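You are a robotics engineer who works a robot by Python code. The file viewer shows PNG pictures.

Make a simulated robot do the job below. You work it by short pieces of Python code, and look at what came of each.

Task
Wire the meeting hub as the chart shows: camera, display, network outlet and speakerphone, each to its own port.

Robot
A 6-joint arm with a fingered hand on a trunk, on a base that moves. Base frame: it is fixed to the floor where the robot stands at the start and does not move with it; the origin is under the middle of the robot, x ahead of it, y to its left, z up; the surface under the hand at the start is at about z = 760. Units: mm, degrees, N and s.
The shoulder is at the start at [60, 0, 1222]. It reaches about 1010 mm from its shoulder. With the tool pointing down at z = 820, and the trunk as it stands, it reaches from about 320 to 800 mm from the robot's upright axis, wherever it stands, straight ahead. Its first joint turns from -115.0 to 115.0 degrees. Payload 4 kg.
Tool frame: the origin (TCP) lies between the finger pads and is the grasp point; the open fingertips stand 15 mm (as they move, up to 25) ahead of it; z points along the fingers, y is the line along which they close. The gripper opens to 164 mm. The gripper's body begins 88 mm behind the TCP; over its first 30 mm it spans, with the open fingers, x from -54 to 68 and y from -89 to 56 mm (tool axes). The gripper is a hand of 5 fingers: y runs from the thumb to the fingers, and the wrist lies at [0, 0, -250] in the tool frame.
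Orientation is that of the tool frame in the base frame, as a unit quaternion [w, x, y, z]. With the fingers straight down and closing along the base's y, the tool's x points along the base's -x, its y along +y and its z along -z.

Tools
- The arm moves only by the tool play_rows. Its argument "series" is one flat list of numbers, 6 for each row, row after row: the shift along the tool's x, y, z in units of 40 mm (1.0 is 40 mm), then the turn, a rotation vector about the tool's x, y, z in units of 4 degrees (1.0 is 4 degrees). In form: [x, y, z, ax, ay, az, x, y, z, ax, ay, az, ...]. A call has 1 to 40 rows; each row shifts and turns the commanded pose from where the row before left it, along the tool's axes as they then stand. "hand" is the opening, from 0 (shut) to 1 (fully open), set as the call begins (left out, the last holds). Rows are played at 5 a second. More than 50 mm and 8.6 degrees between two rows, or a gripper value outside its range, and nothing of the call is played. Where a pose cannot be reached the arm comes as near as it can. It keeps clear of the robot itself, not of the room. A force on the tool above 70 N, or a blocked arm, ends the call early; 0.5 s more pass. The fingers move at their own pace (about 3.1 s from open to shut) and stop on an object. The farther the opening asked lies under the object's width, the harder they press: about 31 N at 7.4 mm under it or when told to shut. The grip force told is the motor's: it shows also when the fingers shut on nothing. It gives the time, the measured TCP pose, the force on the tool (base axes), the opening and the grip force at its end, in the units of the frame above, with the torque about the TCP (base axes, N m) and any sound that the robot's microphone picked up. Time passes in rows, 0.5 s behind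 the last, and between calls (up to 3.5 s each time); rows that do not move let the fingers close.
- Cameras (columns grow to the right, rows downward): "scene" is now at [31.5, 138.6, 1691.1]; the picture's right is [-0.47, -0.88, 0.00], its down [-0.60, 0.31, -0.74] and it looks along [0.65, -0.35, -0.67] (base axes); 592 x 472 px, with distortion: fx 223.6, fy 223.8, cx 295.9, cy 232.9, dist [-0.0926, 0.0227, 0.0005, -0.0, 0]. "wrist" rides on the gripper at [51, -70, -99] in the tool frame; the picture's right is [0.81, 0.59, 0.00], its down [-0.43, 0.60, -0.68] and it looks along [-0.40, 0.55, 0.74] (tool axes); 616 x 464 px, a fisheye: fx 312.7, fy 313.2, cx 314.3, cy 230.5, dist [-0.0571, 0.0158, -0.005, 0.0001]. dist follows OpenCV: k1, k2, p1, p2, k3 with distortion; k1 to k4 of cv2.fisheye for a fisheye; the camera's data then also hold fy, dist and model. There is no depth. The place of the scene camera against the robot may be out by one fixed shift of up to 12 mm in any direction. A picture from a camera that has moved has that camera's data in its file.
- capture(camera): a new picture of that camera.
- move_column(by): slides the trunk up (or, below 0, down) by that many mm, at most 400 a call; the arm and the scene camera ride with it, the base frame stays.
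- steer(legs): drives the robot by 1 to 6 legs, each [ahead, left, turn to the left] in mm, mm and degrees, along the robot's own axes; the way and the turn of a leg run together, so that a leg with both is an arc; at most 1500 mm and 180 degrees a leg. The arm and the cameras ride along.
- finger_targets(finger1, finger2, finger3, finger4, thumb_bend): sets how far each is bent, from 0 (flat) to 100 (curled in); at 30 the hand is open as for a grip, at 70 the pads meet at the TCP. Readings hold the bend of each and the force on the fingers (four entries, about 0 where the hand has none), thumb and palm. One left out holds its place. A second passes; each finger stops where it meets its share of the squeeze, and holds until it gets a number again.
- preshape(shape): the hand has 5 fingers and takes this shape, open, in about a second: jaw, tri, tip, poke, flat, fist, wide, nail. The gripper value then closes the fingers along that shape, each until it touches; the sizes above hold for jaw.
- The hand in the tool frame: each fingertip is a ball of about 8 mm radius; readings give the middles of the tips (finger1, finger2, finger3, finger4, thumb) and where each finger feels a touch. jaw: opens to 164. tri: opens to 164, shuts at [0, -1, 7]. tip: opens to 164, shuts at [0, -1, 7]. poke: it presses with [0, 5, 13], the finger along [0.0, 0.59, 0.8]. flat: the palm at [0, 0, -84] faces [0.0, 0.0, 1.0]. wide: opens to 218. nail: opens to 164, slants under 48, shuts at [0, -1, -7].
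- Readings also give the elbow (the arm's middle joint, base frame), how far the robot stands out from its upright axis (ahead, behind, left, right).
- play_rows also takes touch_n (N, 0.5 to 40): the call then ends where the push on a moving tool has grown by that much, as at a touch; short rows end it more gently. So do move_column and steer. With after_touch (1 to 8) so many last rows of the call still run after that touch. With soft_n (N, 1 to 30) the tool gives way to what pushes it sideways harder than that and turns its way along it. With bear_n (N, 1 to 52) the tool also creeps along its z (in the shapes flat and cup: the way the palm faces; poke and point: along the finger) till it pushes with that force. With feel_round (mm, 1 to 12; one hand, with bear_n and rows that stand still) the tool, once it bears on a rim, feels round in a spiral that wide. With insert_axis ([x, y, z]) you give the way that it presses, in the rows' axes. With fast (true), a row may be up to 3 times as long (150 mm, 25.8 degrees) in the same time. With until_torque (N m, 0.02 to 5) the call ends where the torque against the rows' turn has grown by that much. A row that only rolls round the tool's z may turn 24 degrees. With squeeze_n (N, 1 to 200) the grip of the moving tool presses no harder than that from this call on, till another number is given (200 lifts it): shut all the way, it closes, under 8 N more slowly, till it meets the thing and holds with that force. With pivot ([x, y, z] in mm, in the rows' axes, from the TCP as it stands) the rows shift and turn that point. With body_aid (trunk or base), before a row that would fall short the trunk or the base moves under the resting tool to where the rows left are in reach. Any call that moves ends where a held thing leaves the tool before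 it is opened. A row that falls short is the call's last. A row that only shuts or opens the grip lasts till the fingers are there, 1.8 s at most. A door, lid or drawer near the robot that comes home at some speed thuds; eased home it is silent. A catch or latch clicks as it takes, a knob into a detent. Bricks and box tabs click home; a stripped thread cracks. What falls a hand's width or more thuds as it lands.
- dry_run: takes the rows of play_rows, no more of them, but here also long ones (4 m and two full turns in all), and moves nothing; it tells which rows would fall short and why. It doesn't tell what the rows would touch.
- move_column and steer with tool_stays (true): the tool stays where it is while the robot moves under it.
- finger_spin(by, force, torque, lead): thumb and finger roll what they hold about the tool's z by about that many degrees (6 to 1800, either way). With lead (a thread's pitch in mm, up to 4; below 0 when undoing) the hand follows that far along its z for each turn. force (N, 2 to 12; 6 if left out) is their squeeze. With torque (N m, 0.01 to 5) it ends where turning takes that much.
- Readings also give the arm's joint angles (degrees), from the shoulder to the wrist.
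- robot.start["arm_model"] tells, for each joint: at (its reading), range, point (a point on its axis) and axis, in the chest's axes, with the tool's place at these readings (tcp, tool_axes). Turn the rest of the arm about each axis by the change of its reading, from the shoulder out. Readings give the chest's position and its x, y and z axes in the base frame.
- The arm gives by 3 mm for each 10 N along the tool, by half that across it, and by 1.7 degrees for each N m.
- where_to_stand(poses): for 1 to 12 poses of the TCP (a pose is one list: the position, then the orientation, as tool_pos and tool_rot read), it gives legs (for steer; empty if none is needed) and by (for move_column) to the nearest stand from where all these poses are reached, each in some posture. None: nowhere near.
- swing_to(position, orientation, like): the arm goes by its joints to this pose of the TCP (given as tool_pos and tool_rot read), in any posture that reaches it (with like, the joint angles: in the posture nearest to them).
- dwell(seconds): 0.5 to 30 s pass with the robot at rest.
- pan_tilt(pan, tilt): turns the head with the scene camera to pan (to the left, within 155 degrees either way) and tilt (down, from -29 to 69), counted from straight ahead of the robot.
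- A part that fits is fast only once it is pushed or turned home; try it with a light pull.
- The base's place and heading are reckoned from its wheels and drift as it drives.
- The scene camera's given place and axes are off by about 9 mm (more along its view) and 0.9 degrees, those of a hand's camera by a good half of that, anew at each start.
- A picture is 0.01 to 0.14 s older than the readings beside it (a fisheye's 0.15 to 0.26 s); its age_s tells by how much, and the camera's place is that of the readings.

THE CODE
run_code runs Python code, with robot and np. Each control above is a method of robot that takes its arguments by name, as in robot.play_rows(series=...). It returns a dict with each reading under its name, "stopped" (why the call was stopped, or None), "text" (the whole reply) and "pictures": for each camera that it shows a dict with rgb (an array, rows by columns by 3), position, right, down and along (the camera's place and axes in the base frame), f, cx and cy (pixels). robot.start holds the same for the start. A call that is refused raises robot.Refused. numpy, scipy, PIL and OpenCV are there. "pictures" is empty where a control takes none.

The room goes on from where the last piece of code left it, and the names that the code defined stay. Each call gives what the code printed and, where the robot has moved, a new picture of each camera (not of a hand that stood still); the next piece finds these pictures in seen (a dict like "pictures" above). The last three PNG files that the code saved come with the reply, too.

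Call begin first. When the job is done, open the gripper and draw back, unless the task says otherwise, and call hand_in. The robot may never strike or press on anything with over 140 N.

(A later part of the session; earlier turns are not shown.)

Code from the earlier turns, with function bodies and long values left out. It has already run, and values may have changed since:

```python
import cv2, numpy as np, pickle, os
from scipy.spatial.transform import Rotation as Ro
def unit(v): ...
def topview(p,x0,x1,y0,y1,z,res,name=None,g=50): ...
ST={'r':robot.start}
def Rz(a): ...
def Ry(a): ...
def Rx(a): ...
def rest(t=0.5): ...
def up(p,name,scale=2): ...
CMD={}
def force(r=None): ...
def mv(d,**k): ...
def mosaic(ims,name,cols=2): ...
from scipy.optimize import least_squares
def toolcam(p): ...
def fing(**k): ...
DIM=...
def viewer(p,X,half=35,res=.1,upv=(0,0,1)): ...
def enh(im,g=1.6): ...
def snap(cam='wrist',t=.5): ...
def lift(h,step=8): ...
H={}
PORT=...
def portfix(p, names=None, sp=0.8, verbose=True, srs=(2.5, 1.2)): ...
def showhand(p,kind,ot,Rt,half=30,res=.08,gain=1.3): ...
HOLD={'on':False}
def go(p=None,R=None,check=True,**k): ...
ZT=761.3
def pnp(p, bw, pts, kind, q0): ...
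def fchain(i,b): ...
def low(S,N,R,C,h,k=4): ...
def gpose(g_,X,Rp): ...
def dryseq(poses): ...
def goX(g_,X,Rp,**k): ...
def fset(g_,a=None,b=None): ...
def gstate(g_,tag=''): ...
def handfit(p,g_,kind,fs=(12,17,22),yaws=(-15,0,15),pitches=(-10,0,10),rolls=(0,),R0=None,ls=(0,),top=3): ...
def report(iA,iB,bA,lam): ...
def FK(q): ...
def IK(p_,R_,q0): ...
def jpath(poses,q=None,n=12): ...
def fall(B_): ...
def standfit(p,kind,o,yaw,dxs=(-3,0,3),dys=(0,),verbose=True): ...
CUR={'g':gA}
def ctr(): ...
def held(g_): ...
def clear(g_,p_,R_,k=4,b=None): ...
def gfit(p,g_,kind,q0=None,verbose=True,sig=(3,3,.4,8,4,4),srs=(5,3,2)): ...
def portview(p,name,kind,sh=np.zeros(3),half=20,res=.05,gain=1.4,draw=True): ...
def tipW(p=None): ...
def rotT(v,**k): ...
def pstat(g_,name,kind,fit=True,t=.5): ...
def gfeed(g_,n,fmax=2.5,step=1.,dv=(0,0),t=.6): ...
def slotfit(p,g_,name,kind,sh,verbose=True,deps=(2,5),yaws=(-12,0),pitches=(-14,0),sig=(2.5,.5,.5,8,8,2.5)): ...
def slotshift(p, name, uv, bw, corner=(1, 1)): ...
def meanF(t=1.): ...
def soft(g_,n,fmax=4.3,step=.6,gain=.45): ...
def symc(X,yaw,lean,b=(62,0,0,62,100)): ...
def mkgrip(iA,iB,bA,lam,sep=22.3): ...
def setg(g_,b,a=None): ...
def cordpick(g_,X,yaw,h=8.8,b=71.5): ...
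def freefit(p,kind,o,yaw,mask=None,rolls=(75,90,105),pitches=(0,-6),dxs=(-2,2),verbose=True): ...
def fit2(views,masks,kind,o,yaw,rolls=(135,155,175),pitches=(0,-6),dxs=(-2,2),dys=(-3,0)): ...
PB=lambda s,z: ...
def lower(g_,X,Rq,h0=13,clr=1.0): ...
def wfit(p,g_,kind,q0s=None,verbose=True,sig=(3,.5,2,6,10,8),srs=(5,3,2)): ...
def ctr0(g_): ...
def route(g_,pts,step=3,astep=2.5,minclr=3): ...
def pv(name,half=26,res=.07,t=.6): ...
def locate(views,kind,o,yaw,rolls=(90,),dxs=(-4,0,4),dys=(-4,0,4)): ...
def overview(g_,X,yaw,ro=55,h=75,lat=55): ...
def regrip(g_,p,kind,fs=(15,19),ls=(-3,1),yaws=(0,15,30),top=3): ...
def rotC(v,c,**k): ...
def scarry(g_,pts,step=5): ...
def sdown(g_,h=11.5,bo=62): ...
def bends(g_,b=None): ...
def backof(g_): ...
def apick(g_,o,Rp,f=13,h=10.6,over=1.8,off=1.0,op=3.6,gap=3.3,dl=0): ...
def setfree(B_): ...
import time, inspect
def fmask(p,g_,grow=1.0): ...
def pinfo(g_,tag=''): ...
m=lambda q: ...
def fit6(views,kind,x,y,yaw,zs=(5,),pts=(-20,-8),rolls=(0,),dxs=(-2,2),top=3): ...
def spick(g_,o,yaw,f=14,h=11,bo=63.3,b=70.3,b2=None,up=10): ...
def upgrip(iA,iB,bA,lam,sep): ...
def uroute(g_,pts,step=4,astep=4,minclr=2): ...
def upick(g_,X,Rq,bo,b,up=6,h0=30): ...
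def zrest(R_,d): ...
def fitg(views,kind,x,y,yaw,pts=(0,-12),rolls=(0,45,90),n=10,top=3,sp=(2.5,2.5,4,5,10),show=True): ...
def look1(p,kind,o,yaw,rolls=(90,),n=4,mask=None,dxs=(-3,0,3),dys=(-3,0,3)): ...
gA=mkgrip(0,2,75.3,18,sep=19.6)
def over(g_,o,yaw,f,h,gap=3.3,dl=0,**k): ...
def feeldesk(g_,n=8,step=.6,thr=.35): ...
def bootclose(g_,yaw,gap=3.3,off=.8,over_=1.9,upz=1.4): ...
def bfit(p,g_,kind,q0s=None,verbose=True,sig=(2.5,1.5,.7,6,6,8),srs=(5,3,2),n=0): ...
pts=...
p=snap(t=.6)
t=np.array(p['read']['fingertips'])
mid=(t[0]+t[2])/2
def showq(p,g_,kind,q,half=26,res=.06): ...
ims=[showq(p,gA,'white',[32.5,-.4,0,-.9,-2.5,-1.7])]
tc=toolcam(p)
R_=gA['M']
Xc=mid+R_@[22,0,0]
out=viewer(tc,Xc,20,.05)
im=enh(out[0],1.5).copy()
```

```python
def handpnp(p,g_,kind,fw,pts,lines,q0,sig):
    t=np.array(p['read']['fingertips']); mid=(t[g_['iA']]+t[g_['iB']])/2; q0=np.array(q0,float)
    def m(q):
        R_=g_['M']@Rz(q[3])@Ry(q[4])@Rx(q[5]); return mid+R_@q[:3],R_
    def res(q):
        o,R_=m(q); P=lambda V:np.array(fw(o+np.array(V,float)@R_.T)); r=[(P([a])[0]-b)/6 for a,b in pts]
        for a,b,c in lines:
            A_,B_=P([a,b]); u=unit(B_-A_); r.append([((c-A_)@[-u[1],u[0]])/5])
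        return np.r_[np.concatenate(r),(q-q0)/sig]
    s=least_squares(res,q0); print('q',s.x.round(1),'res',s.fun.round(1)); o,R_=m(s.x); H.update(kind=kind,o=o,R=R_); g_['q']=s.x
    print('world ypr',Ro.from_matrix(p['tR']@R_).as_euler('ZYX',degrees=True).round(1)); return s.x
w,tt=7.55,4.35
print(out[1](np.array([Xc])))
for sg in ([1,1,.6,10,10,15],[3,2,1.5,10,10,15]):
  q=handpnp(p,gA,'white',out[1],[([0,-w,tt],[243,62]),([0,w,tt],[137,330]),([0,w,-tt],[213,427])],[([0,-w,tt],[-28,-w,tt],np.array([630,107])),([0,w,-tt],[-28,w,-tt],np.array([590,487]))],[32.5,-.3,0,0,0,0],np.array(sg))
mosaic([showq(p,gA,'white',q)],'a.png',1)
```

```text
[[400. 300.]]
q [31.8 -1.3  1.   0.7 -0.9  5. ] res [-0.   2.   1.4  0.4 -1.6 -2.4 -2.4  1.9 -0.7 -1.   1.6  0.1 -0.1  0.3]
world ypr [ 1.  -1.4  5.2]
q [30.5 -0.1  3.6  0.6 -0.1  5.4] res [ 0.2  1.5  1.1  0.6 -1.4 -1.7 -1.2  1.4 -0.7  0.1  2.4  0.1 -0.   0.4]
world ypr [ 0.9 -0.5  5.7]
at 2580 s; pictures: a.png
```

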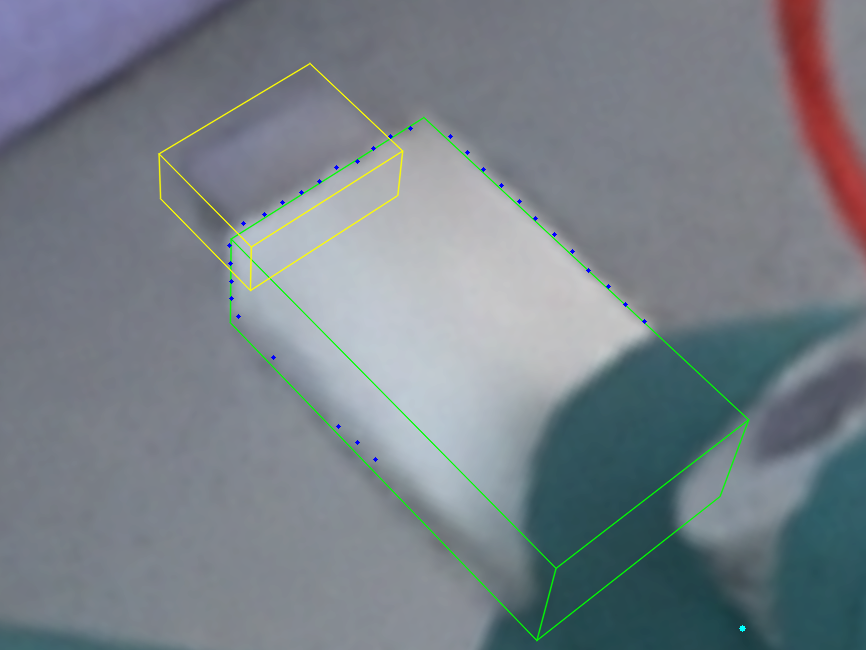

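```python
def setq(g_,kind,q):
    t=np.array(ST['r']['fingertips']); mid=(t[g_['iA']]+t[g_['iB']])/2; q=np.array(q,float); R_=g_['M']@Rz(q[3])@Ry(q[4])@Rx(q[5]); g_['q']=q; H.update(kind=kind,o=mid+R_@q[:3],R=R_)
def tippose(X,Rw=np.eye(3)):
    R_=Rw@H['R'].T; return np.array(X,float)-R_@(H['o']+H['R']@[DIM[H['kind']]['tl'],0,0]),R_
def tipgo(g_,X,Rw=np.eye(3),minclr=2,**k):
    p_,R_=tippose(X,Rw); c=clear(g_,p_,R_,k=3); print(c); assert c[0][0]>=minclr
    k.setdefault('step',3); k.setdefault('astep',2); k.setdefault('touch_n',3); return go(p_,R_,show=False,**k)
setq(gA,'white',[32,-1,.5,.5,-1,5]); CUR['port']='CAM'
tipgo(gA,PORT['CAM']+[-25,0,8]); tipgo(gA,PORT['CAM']+[-6,0,1.5],step=2)
p=snap(t=1.); sh=portfix(p,['CAM'],verbose=False); print('sh',sh.round(1),'tip-port',(tipW(p)-PORT['CAM']).round(1)); gstate(gA)
im=portview(p,'CAM','white',sh,half=26,res=.06); print(type(im)); mosaic([im],'a.png',1)
```

```text
[(12.5, 'desk', 'f3.1'), (20.6, 'cambase', 'f4.1'), (25.9, 'hub', 'f4.tip')]
[(6.0, 'desk', 'f3.1'), (16.4, 'cambase', 'f4.0'), (25.9, 'hub', 'f4.tip')]
sh [-0.2 -0.5 -0.7] tip-port [-4.1 -0.7  1.1]
 A [-0.1  0.3 -1.2] B [-9.6 13.4  6.3] sep 17.8 n [ 0.53 -0.73 -0.42] ff [5.2, 0.0, 3.9, 0.0, 0.0] h [52.9 35.2] F [-0.2  0.1 -0.1] touch [-2.3, 4.9, 3.0] [-6.4, 8.8, 5.1]
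<class 'numpy.ndarray'>
at 2586 s; pictures: scene, wrist, a.png
```

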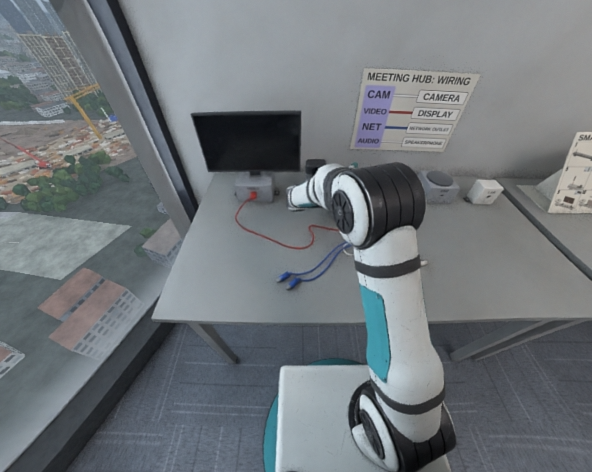

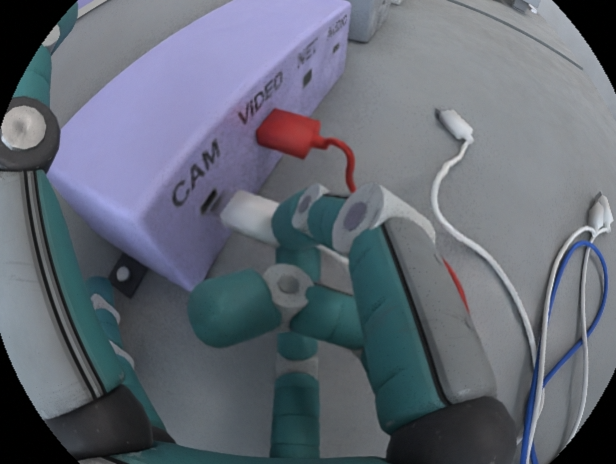

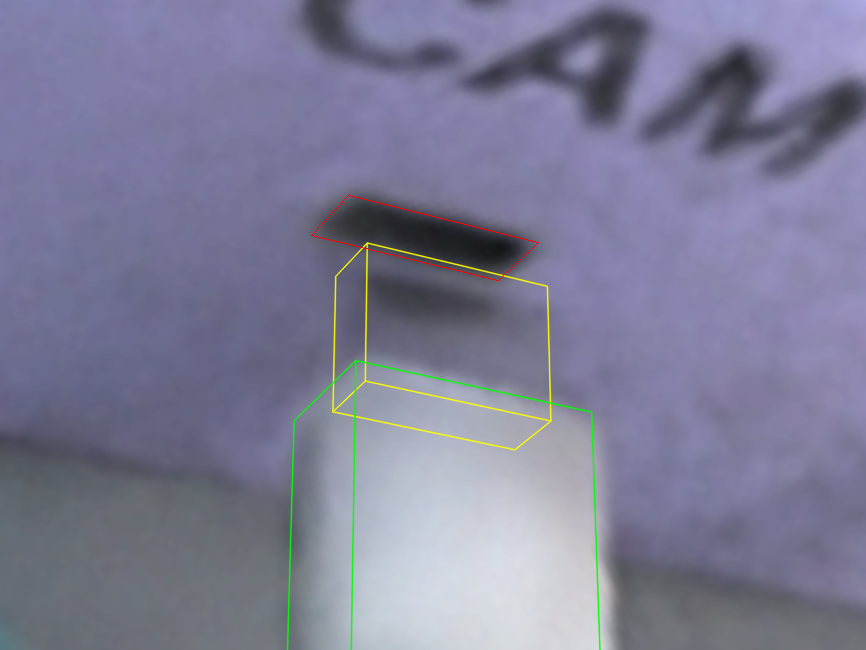

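```python
mv([0,.5,-1.1],step=1,show=False); rest(.5)
tot=gfeed(gA,11,fmax=2.4,step=.9)
p,im=pv('CAM'); gstate(gA); print((tipW(p)-PORT['CAM']).round(1)); mosaic([im],'a.png',1)
```

```text
0.9 F [-0.1 -0.2 -0.2] ff 5.2 3.9 c [-0.4  0.1  1.4]
 1.8 F [0.4 0.3 0.3] ff 5.3 3.9 c [-0.4  0.1  1.4]
 2.7 F [-0.4 -0.1 -0.5] ff 5.2 4.0 c [-0.4  0.1  1.4]
 3.6 F [-1.4 -0.2 -0. ] ff 5.4 3.9 c [-0.4  0.1  1.4]
 4.5 F [-2.8  0.   0.4] ff 5.6 4.1 c [-2.2 -0.5  1. ]
 A [ 0.8  1.3 -1. ] B [-7.9 15.3  6.1] sep 17.9 n [ 0.48 -0.78 -0.4 ] ff [5.7, 0.0, 4.2, 0.0, 0.0] h [51.2 33.4] F [-2.7  0.   0. ] touch [-0.6, 5.3, 3.6] [-4.6, 9.7, 5.9]
[-0.3  1.1 -0.3]
at 2593 s; pictures: scene, wrist, a.png
```

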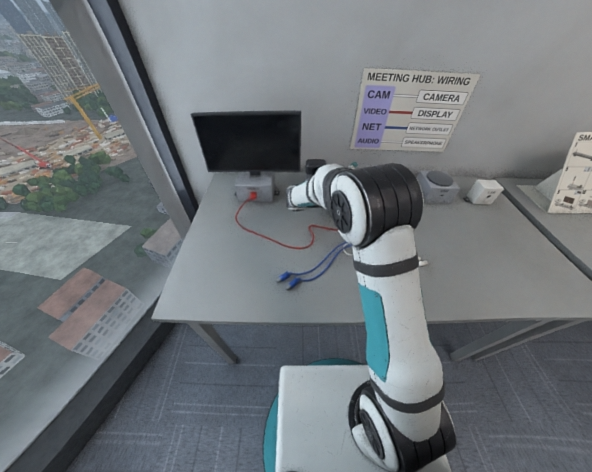

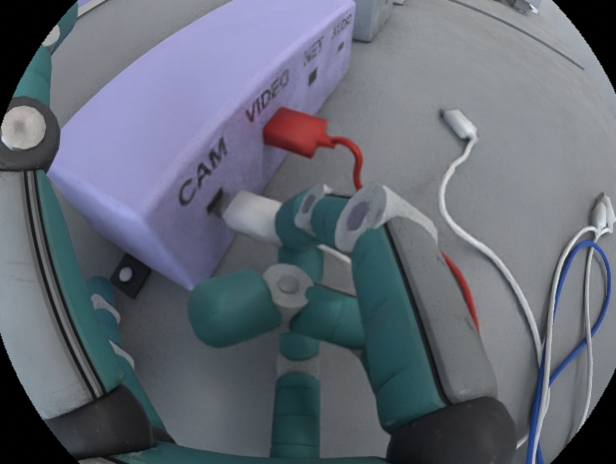

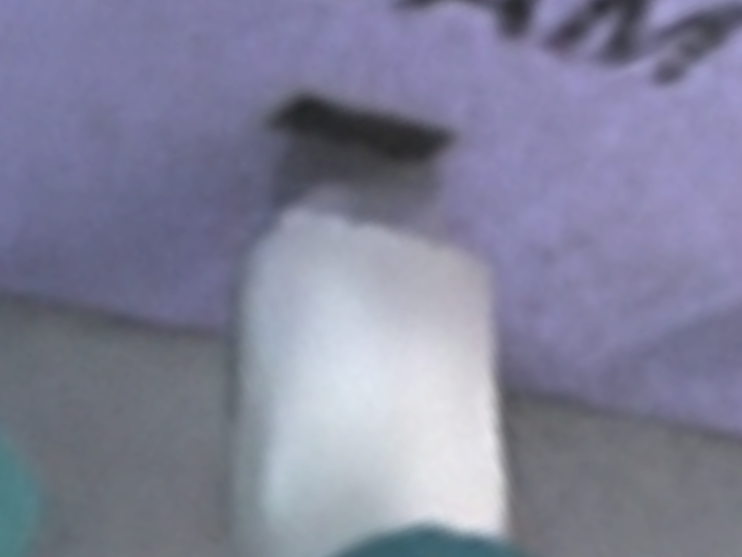

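```python
mv([-3.5,0,0],step=1,show=False); rest(.5)
q=gA['q']+[.8,-.3,0,-1.5,5.5,-2]; setq(gA,'white',q)
c=CMD['p']+CMD['R']@gA['C']; rotC([0,-5.3,0],c); mv([0,.8,0],step=1,show=False); print(clear(gA,CMD['p'],CMD['R'],k=2))
p,im=pv('CAM',half=20,res=.05); gstate(gA); print((tipW(p)-PORT['CAM']).round(1)); mosaic([im],'a.png',1)
```

```text
[(2.6, 'desk', 'f3.1'), (14.1, 'cambase', 'f4.0')]
 A [ 1.4 -0.5 -1.1] B [-9.4 13.5  6.1] sep 19.1 n [ 0.57 -0.73 -0.38] ff [4.7, 0.0, 3.7, 0.0, 0.0] h [52.7 33.8] F [ 0.1  0.3 -0.1] touch [-2.5, 4.9, 3.7] [-5.9, 8.6, 6.2]
[-2.2 -0.1  0.3]
at 2597 s; pictures: scene, wrist, a.png
```

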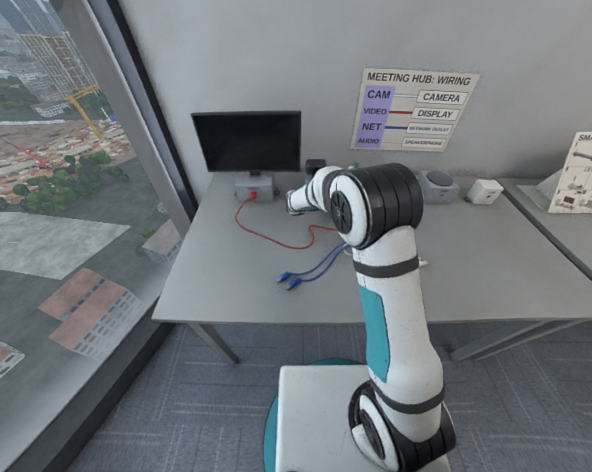

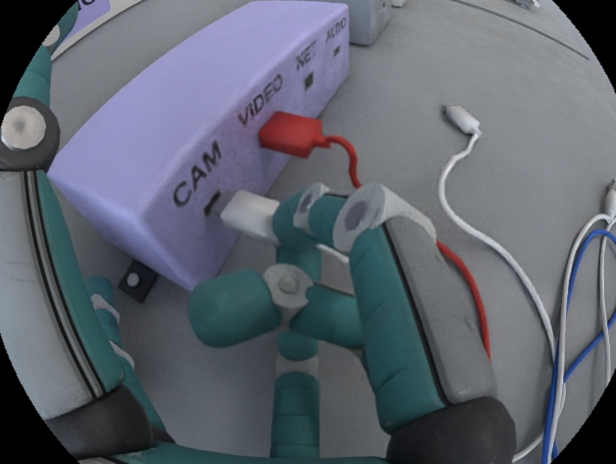

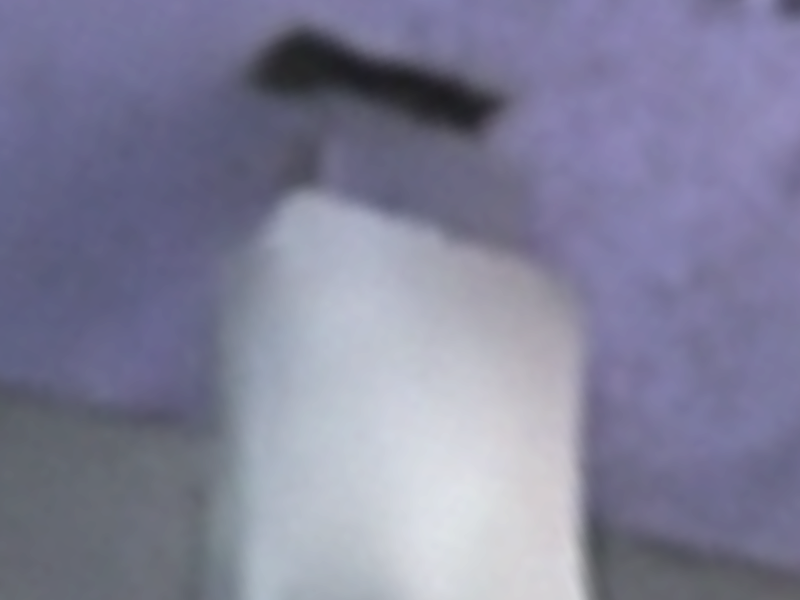

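```python
mv([0,.8,1.0],step=1,show=False); rest(.5)
tot=gfeed(gA,7,fmax=1.6,step=.8)
p,im=pv('CAM',half=20,res=.05); gstate(gA); print((tipW(p)-PORT['CAM']).round(1)); mosaic([im],'a.png',1)
```

```text
0.8 F [ 0.1 -0.  -0. ] ff 4.7 3.7 c [-0.8 -0.3  2.2]
 1.6 F [ 0.  -0.3 -0.1] ff 4.7 3.8 c [-0.8 -0.3  2.2]
 2.4 F [-0.4  0.3 -0.5] ff 4.8 4.0 c [-0.8 -0.3  2.2]
 3.2 F [-1.5 -0.1 -0. ] ff 5.4 4.3 c [-0.8 -0.3  2.2]
 4.0 F [-1.8  0.1  0.1] ff 5.6 4.4 c [-0.8 -0.3  2.2]
 A [ 1.4 -0.5 -1.1] B [-9.4 13.5  6.1] sep 19.1 n [ 0.57 -0.73 -0.38] ff [5.7, 0.0, 4.3, 0.0, 0.0] h [54.6 35.7] F [-2.5  0.2 -0.3] touch [-0.8, 5.3, 4.6] [-5.5, 9.1, 5.6]
[-0.2  0.4  2.2]
at 2604 s; pictures: scene, wrist, a.png
```

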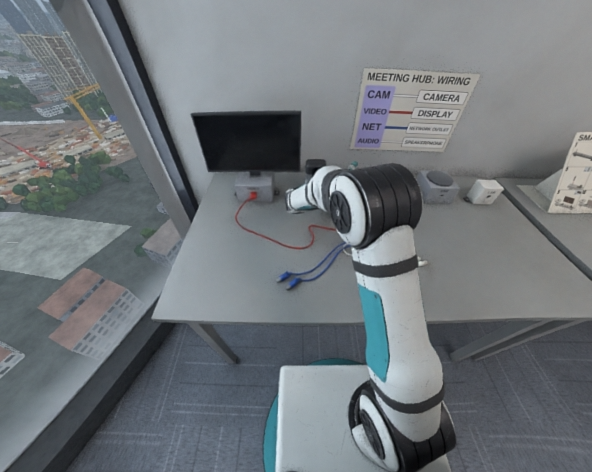

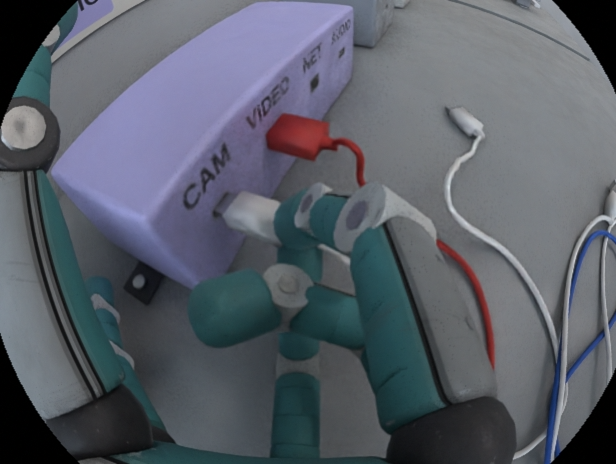

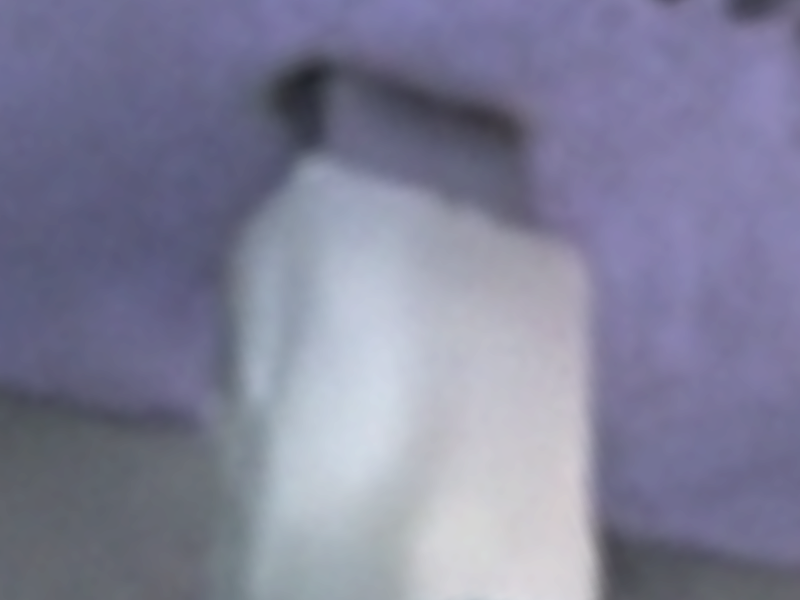

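```python
mv([-2.4,0,0],step=1,show=False); mv([0,.5,1.0],step=1,show=False); rest(.5); print(force().round(1))
tot=gfeed(gA,8,fmax=2.2,step=.8)
p,im=pv('CAM',half=20,res=.05); gstate(gA); print((tipW(p)-PORT['CAM']).round(1)); mosaic([im],'a.png',1)
```

```text
[-0.1 -0.1  0. ]
 0.8 F [-0.7  0.2 -0.4] ff 5.2 4.1 c [-0.8 -0.3  2.2]
 1.6 F [-1.8  0.2 -0.2] ff 5.7 4.5 c [-0.8 -0.3  2.2]
 2.4 F [-2.6  0.2 -0.2] ff 5.7 4.5 c [-0.8 -0.3  2.2]
 A [ 1.4 -0.5 -1.1] B [-9.4 13.5  6.1] sep 19.1 n [ 0.57 -0.73 -0.38] ff [5.6, 0.0, 4.4, 0.0, 0.0] h [55.3 36.4] F [-1.9  0.5 -0.2] touch [-0.7, 5.5, 4.2] [-6.5, 9.4, 5.8]
[-0.4  1.3  2.9]
at 2610 s; pictures: scene, wrist, a.png
```

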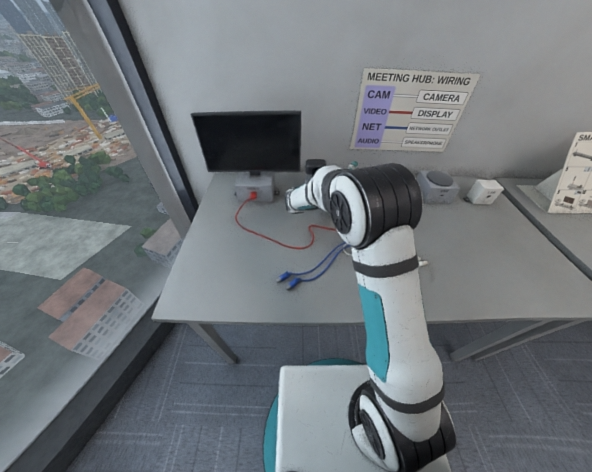

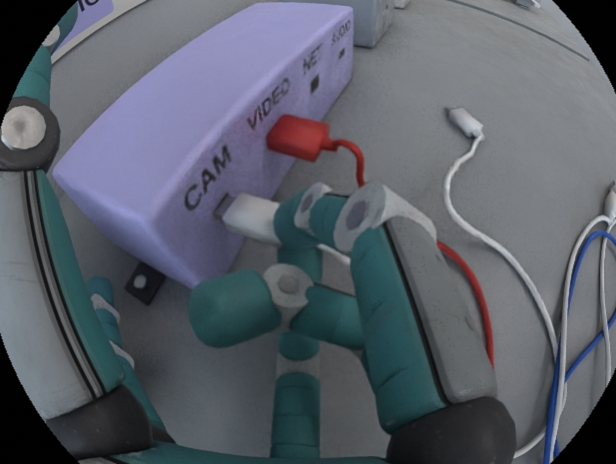

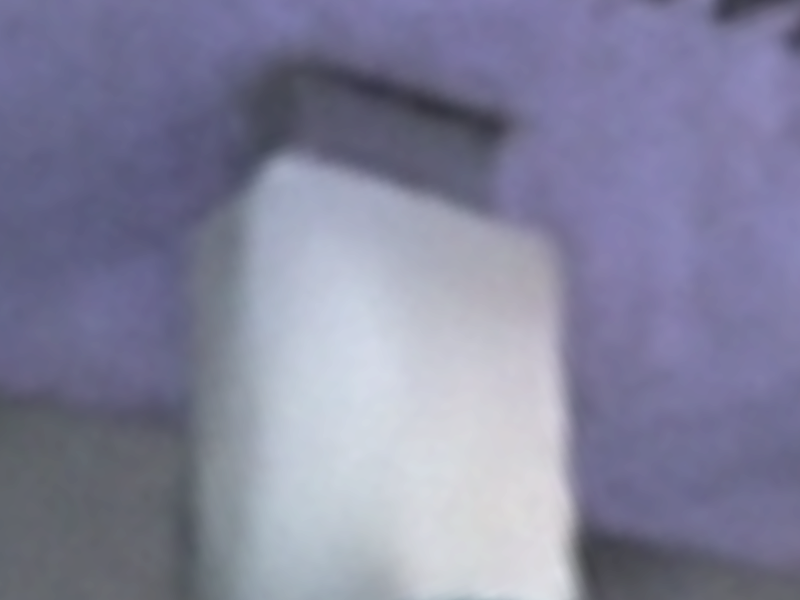

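```python
def peck(g_,offs,back=2.2,thr=.75,verbose=True):
    # starts backed off; offs are (v,z) from the start; returns the offset at which the tip sank
    cur=np.zeros(2)
    for o_ in offs:
        o_=np.array(o_,float); mv([0,*(o_-cur)],step=1,show=False); cur=o_
        mv([back,0,0],step=.7,show=False); F=meanF(.6); ff=ST['r']['finger forces']
        if verbose: print(o_,'F',F.round(1),'ff',ff[g_['iA']],ff[g_['iB']],'tip',(tipW()-PORT[CUR['port']]).round(1))
        if -F[0]<thr:
            mv([.7,0,0],step=.7,show=False); F=meanF(.6); print('  more',F.round(1))
            if -F[0]<thr+.5: return o_
            mv([-.7,0,0],step=.7,show=False)
        if not held(g_): print('LOST'); return None
        mv([-back,0,0],step=1.1,show=False)
    mv([0,*(-cur)],step=1,show=False); return None
mv([-3.0,0,0],step=1,show=False); rotT([0,0,2.5]); mv([0,-.4,0],step=1,show=False); rest(.5); print(force().round(1))
offs=[(0,0),(0,.5),(0,-.5),(0,1.),(-.5,.5),(.5,.5),(-.5,0),(.5,0),(-.5,-.5),(.5,-.5),(0,-1)]
r_=peck(gA,offs,back=2.3); print(r_)
p,im=pv('CAM',half=20,res=.05); mosaic([im],'a.png',1)
```

```text
[-0.2 -0.3  0.2]
[0. 0.] F [-2.  -0.5 -0.1] ff 5.7 4.3 tip [-0.9  0.7  2.4]
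[0.  0.5] F [-1.5 -0.3 -0.3] ff 5.6 4.1 tip [-1.6  2.6  3.8]
[ 0.  -0.5] F [-1.1 -0.2 -0.2] ff 5.3 4.1 tip [-0.6  1.4  2.1]
[0. 1.] F [-1.   0.3  0. ] ff 5.4 4.2 tip [-1.5  0.2  3.3]
[-0.5  0.5] F [-1.5 -0.1 -0.2] ff 5.4 4.3 tip [-1.2 -0.   2.9]
[0.5 0.5] F [-0.2 -0.2 -0.4] ff 5.1 3.9 tip [-1.   1.9  2.6]
  more [-2.1 -0.2 -0.4]
[-0.5  0. ] F [-0.2 -0.  -0.3] ff 5.2 3.8 tip [-1.   1.2  1.9]
  more [-1.  -0.  -0.5]
[-0.5  0. ]
at 2636 s; pictures: scene, wrist, a.png
```

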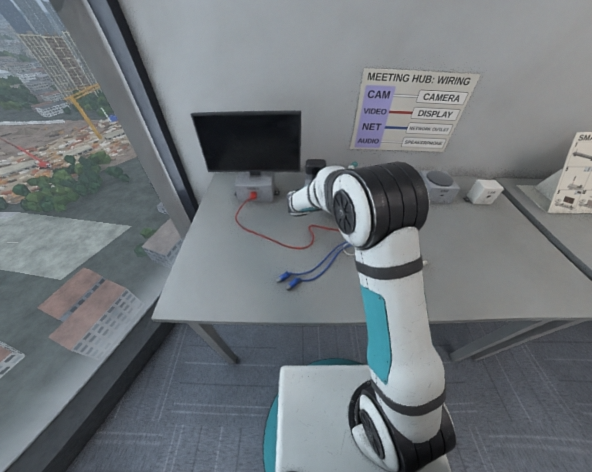

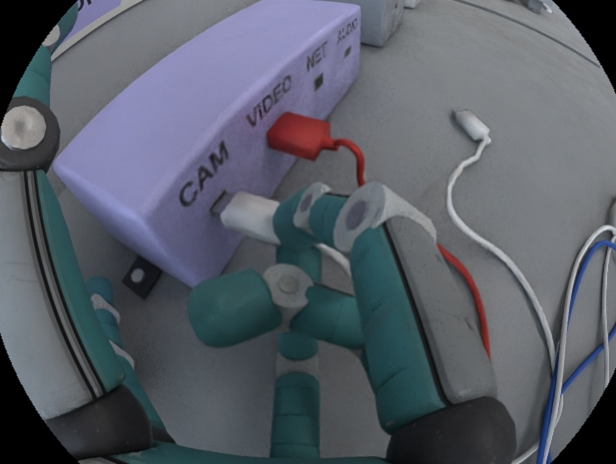

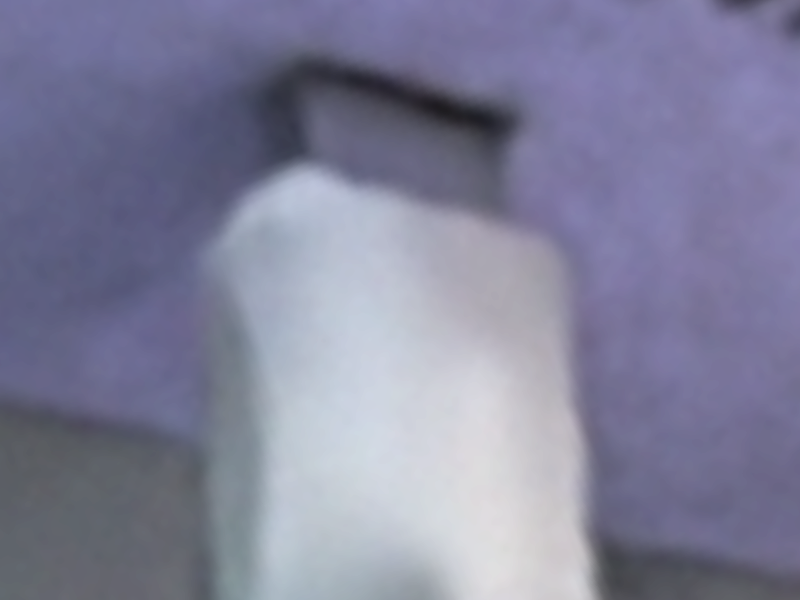

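```python
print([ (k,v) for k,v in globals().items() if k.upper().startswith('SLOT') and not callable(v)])
def probe(g_,fmax=1.3,step=.6,n=9):
    tot=0
    for i in range(n):
        mv([step,0,0],step=1,show=False); tot+=step; F=meanF(.6)
        if -F[0]>fmax: break
    return tot,F
ims=[]; u0=CMD['p'][0]
for dz in (1.4,.7,.7):
    mv([-2.4,0,0],step=1.2,show=False); mv([0,0,dz],step=1,show=False)
    tot,F=probe(gA); p,im=pv('CAM',half=14,res=.05); ims.append(im); t=np.array(ST['r']['fingertips'])
    print('u',round(CMD['p'][0]-u0+F[0]/1.4,1),'F',F.round(1),'tip',(tipW()-PORT['CAM']).round(1),'c',(((t[0]+t[2])/2-gA['C'])@gA['M']).round(1))
    if tot>5: break
mosaic(ims,'a.png',3)
```

```text
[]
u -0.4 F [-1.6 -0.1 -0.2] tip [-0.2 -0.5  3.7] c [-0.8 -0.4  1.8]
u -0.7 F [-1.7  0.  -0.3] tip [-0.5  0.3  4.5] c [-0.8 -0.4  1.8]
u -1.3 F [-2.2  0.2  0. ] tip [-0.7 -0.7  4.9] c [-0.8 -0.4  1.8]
at 2654 s; pictures: scene, wrist, a.png
```

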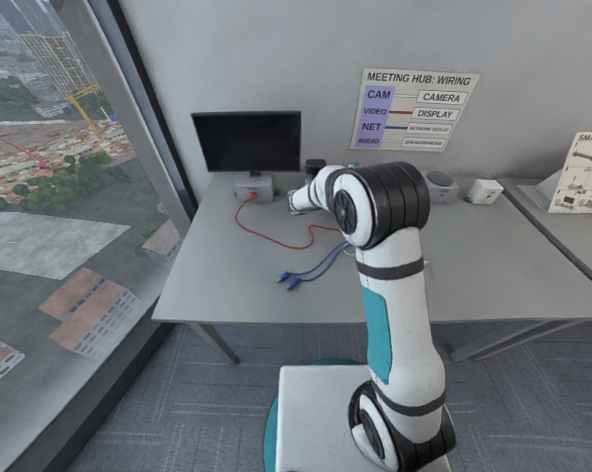

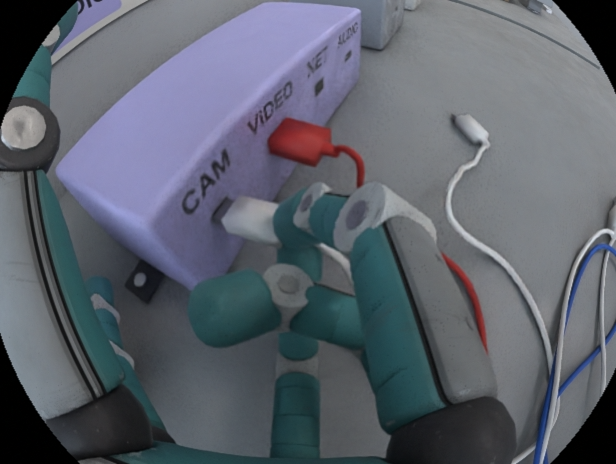

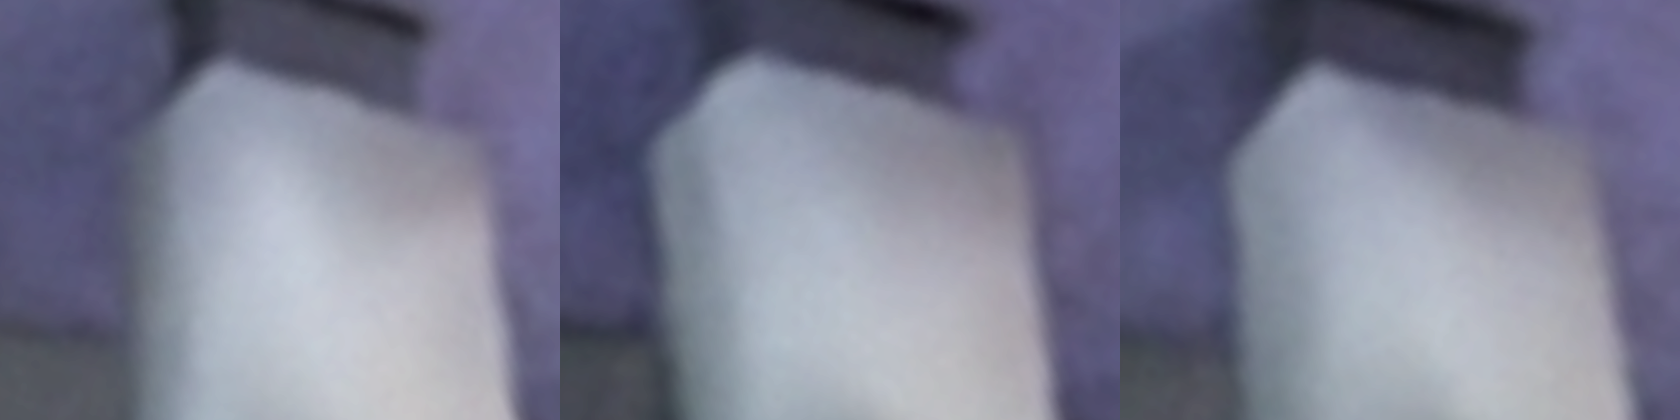

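```python
mv([-1.5,0,0],step=1,show=False); mv([0,.3,-2.3],step=1,show=False); rest(.5)
ims=[]
def push(g_,n,fmax,step=.7,gain=.25):
    for i in range(n):
        r=mv([step,*np.clip(gain*force()[1:]*(abs(force()[1:])>.5),-.4,.4)],step=1,show=False); snd='snap' in r['text'] or 'click' in r['text']
        F=meanF(.6); r=ST['r']; snd=snd or 'snap' in r['text'] or 'click' in r['text']; tp=np.array(r['fingertips']); c=((tp[g_['iA']]+tp[g_['iB']])/2-g_['C'])@g_['M']
        print(i,'u',round(CMD['p'][0]-u0,1),'F',F.round(1),'ff',r['finger forces'][g_['iA']],r['finger forces'][g_['iB']],'c',c.round(1),'sep',np.linalg.norm(tp[g_['iA']]-tp[g_['iB']]).round(1))
        if snd or -F[0]>fmax or max(abs(F[1:]))>4 or not held(g_): return snd
    return False
push(gA,6,4.5); p,im=pv('CAM',half=26,res=.08); ims.append(im)
push(gA,6,7.5); p,im=pv('CAM',half=26,res=.08); ims.append(im)
mosaic(ims,'a.png',2)
```

```text
0 u -0.6 F [-2.   0.   0.1] ff 6.0 4.0 c [-0.8 -0.4  1.8] sep 19.7
1 u 0.1 F [-2.6 -0.4 -0.2] ff 6.5 4.2 c [-1.3 -0.8  2.4] sep 18.6
2 u 0.8 F [-2.3 -0.4 -0. ] ff 6.4 4.4 c [-1.7 -0.7  1.5] sep 16.8
3 u 1.5 F [-2.8 -0.5 -0.1] ff 6.3 4.4 c [-1.7 -0.7  1.5] sep 16.8
4 u 2.2 F [-4.  -0.2 -0.2] ff 6.7 4.6 c [-1.7 -1.1  1.7] sep 17.2
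5 u 2.9 F [-2.7 -0.2  0.3] ff 3.8 4.0 c [ 5.7  1.6 -0.5] sep 20.5
0 u 4.7 F [-0.1 -0.  -0.3] ff 5.0 5.2 c [-2.2 -1.7  2.3] sep 19.4
1 u 5.4 F [-0.1  0.1  0.1] ff 5.0 5.2 c [-2.2 -1.7  2.3] sep 19.4
2 u 6.1 F [-0.1  0.3 -0.3] ff 5.0 5.2 c [-2.2 -1.7  2.3] sep 19.4
3 u 6.8 F [ 0.  -0.1 -0.4] ff 5.1 5.2 c [-2.2 -1.7  2.3] sep 19.4
4 u 7.5 F [-0.3  0.2 -0.4] ff 4.8 5.2 c [-2.2 -1.7  2.3] sep 19.4
5 u 8.2 F [-0.4 -0.2 -0.3] ff 4.9 5.1 c [-2.2 -1.7  2.3] sep 19.4
at 2670 s; pictures: scene, wrist, a.png
```

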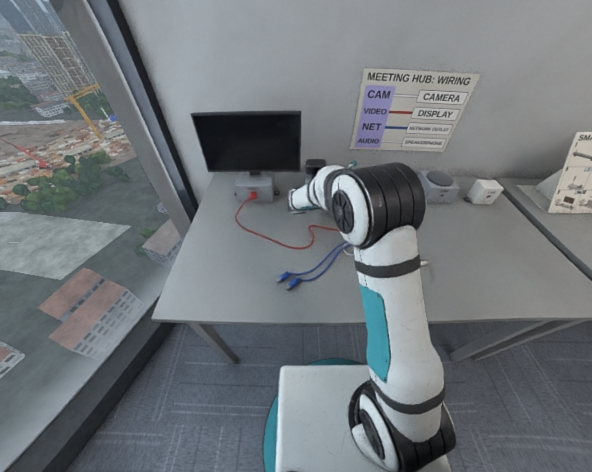

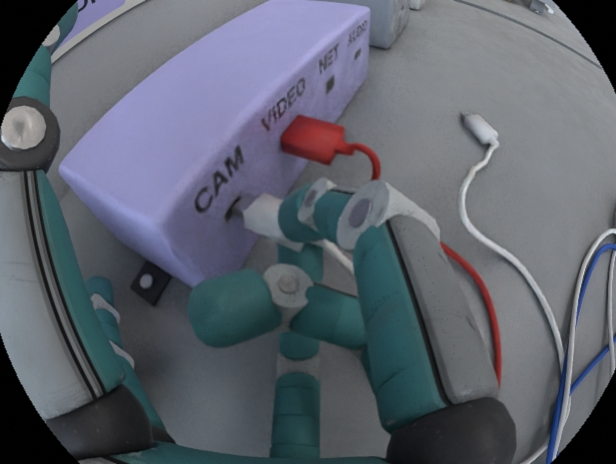

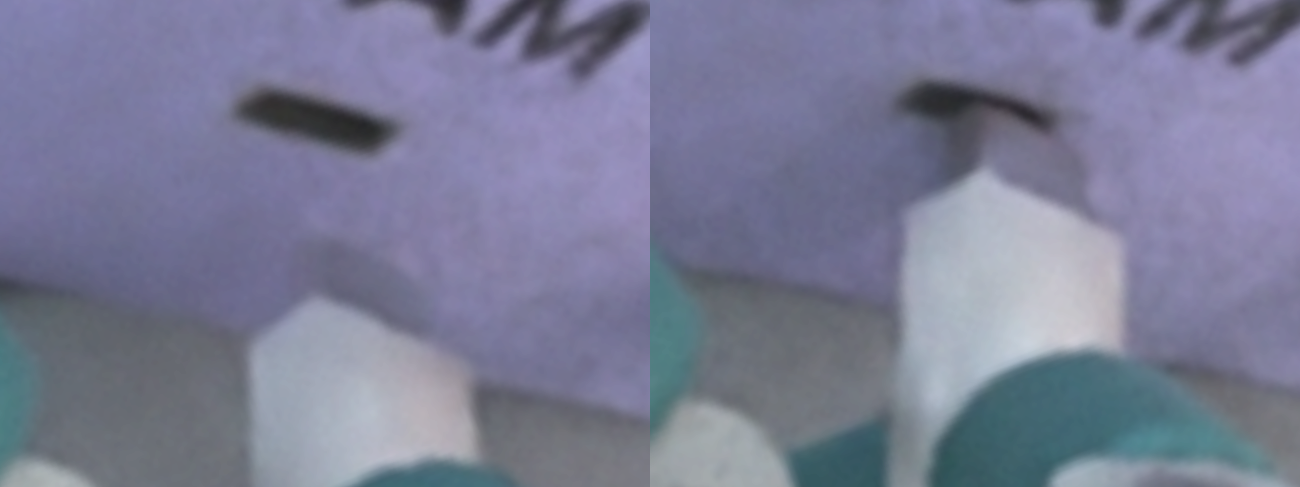

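```python
mv([-12,0,3],step=2,show=False); rest(.5); gstate(gA)
ok_=route(gA,[([800,148,ZT+60],0,0),([775,185,ZT+60],-10,35),([775,225,ZT+40],-20,65),([775,240,ZT+24],-25,78)],step=4,astep=3)
p=snap(t=.5); gstate(gA); up(p,'a.png',2)
```

```text
A [ 3.3 -0.4  0.8] B [-7.8 14.9  5.3] sep 19.4 n [ 0.57 -0.79 -0.23] ff [5.1, 0.0, 5.2, 0.1, 0.0] h [56.5 37.1] F [-0.2 -0.3  0.4] touch [0.4, 4.6, 2.3] [-5.7, 11.1, 5.9]
[800. 148. 821.] 0 0 (26.5, 'cambase', 'f4.1') ff 5.0 5.1 F [-0.6 -0.1  0.1] J [-19.  26.   0. 106. -77.  72. -86.]
[775. 185. 821.] -10 35 (26.8, 'cambase', 'f4.2') ff 5.0 5.0 F [-0.3  0.3 -0.2] J [-14.  15.   0. 105. -45.  58. -93.]
[775. 225. 801.] -20 65 (27.9, 'cambase', 'f4.tip') ff 5.0 5.0 F [ 0.2  0.  -0.4] J [ -8.  10.   0. 110. -18.  41. -96.]
[775. 240. 785.] -25 78 (14.0, 'desk', 'f3.tip') ff 5.1 5.0 F [-0.1  0.4 -0.4] J [  -5.    9.    0.  115.   -4.   31. -100.]
 A [ 3.3 -0.4  0.8] B [-9.3 13.5  5.7] sep 19.4 n [ 0.65 -0.72 -0.25] ff [5.2, 0.0, 5.1, 0.1, 0.0] h [23.5 22.5] F [ 0.   0.1 -0.4] touch [0.3, 4.1, 3.5] [-6.2, 11.1, 6.4]
at 2685 s; pictures: scene, wrist, a.png
```

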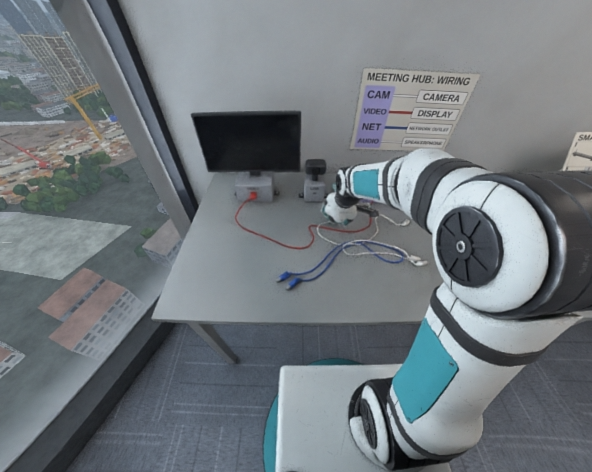

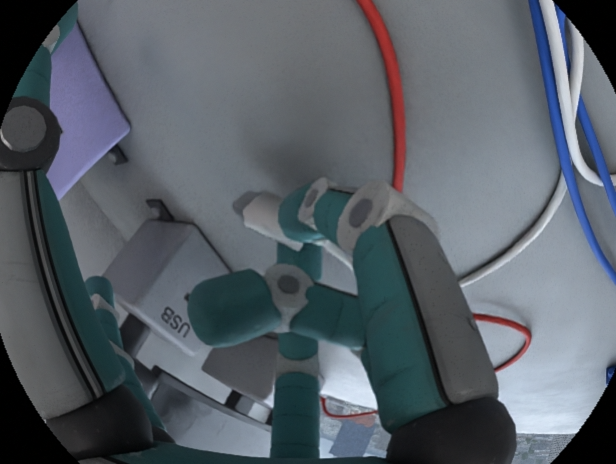

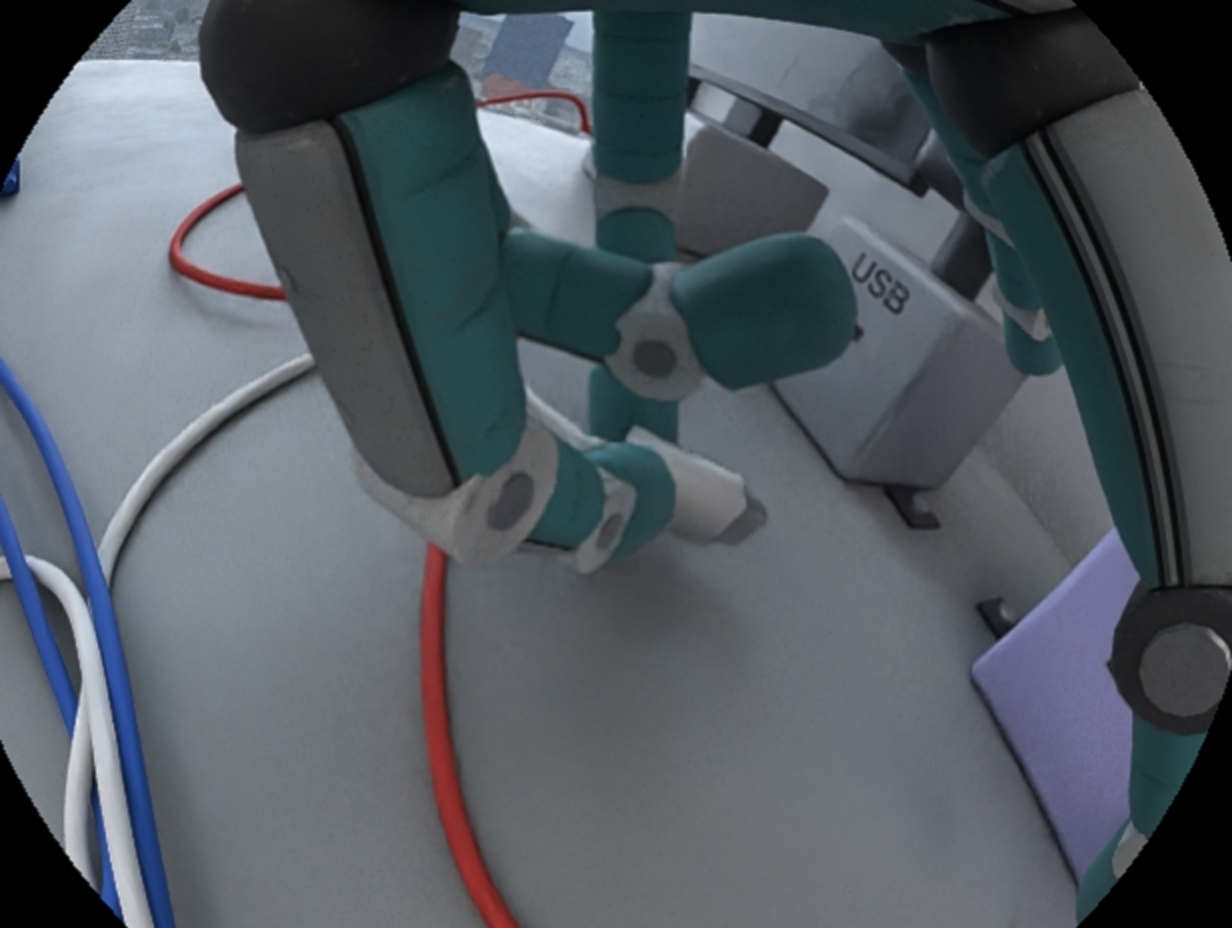

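```python
HOLD['on']=False
def series(g_,tag,n=3):
    gstate(g_,tag)
    for i in range(n): rest(.5); gstate(g_,'  ')
fing(finger1=75.3,finger3=float(gA['b']),finger4=8.); series(gA,'explicit')
if held(gA): fing(finger1=75.3,finger3=float(gA['b']),finger4=25.); series(gA,'explicit2')
p=snap(t=.5)
```

```text
explicit A [-4.5 -2.3 -0.6] B [-11.   15.9   8.6] sep 21.4 n [ 0.3  -0.85 -0.43] ff [5.7, 0.0, 5.6, 0.0, 0.0] h [28.2 20.3] F [ 0.2 -0.3 -0.1] touch [-5.0, 3.3, 7.0] [-10.0, 12.4, 6.7]
   A [-4.5 -2.3 -0.6] B [-9.8 17.2  7.4] sep 21.7 n [ 0.24 -0.9  -0.37] ff [5.7, 0.0, 5.7, 0.1, 0.0] h [28.2 20.7] F [-0.   0.3 -0.2] touch [-5.1, 4.5, 6.8] [-9.1, 12.6, 7.5]
   A [-4.5 -2.3 -0.6] B [-9.8 17.2  7.4] sep 21.7 n [ 0.24 -0.9  -0.37] ff [5.6, 0.1, 5.7, 0.0, 0.0] h [28.2 20.7] F [ 0.1 -0.1 -0.6] touch [-5.1, 3.6, 6.5] [-8.3, 12.2, 7.4]
   A [-4.5 -2.3 -0.6] B [-9.8 17.2  7.4] sep 21.7 n [ 0.24 -0.9  -0.37] ff [5.6, 0.1, 5.7, 0.1, 0.1] h [28.2 20.7] F [ 0.1  0.1 -0.7] touch [-5.2, 3.6, 6.9] [-9.3, 11.8, 6.7]
explicit2 A [-1.  -3.  -0.3] B [-11.   12.9   6.7] sep 20.0 n [ 0.5  -0.79 -0.35] ff [7.1, 0.0, 7.1, 0.1, 0.0] h [26.6 22.3] F [-0.2  0.2  0. ] touch [-3.7, 2.3, 3.8] [-9.1, 9.6, 6.5]
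   A [ 0.2 -2.5 -0.6] B [-9.5 13.7  7.3] sep 20.5 n [ 0.47 -0.79 -0.39] ff [7.4, 0.1, 7.5, 0.0, 0.1] h [26.3 21.1] F [ 0.1  0.1 -0.2] touch [-2.1, 3.0, 4.8] [-6.9, 10.3, 7.3]
   A [ 0.2 -2.5 -0.6] B [-9.5 13.7  7.3] sep 20.5 n [ 0.47 -0.79 -0.39] ff [7.4, 0.0, 7.4, 0.1, 0.0] h [26.3 21.1] F [-0.1  0.1 -0.1] touch [-1.2, 3.2, 4.0] [-7.3, 10.2, 7.9]
   A [ 0.2 -2.5 -0.6] B [-9.5 13.7  7.3] sep 20.5 n [ 0.47 -0.79 -0.39] ff [7.3, 0.0, 7.4, 0.0, 0.1] h [26.3 21.1] F [ 0.3 -0.4 -0.2] touch [-2.2, 3.1, 3.5] [-6.8, 10.4, 7.4]
at 2690 s; pictures: scene, wrist
```

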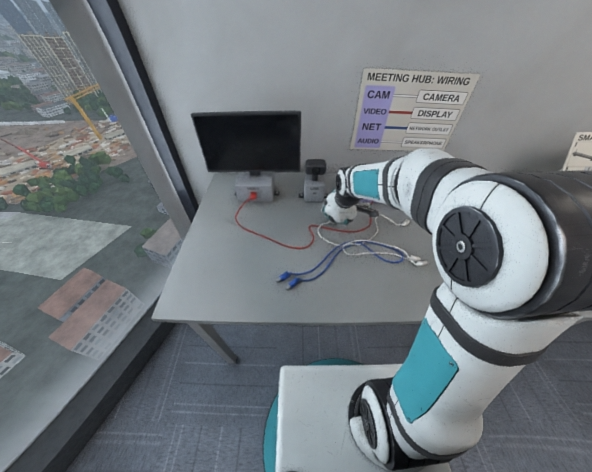

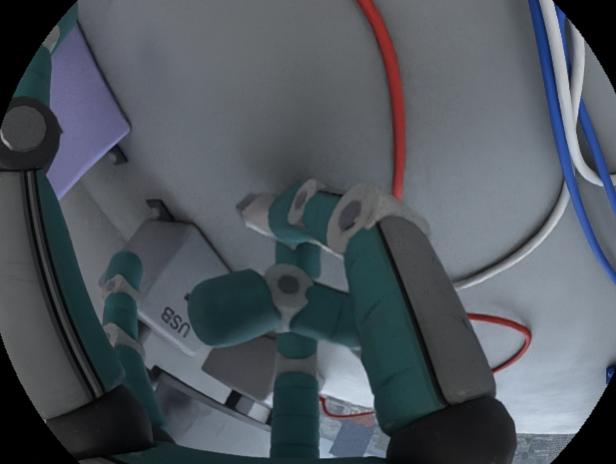

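```python
goX(gA,[765,235,ZT+22],Rz(-25)@Rx(85),step=3,astep=3)
mv([0,0,-10],step=1.2,touch_n=1.5,show=False); rest(.5); gstate(gA,'set')
fset(gA,74,59); rest(.8); lift(12,step=2); lift(35); v1=snap(t=.7)
goX(gA,np.array([765,235,ZT+70])+Rz(-25)@[10,45,0],Rz(-25)@Rx(58),step=10,astep=6); v2=snap(t=.8)
topview(v2,700,860,160,320,ZT+5,.25,'b.png',20);
```

```text
t 2693.8 pos [760.3 225.7 774.9] dcmd [0. 0. 0.] [0. 0. 0.] F [0.8 1.  1.4] w 102.3 J [  -1    7    0  120   15   25 -116] STOP: stopped in row 9: the force on the tool changed by as much as was asked; the commanded pose now lies on the row's line, as far along as the tool got []
set A [ 0.2 -2.5 -0.6] B [-9.5 13.7  7.3] sep 20.5 n [ 0.47 -0.79 -0.39] ff [7.7, 0.1, 8.0, 0.1, 0.0] h [14.2 11.7] F [-0.3 -0.   0.6] touch [-2.5, 3.4, 4.3] [-7.4, 10.2, 6.5]
at 2702 s; pictures: scene, wrist, b.png
```

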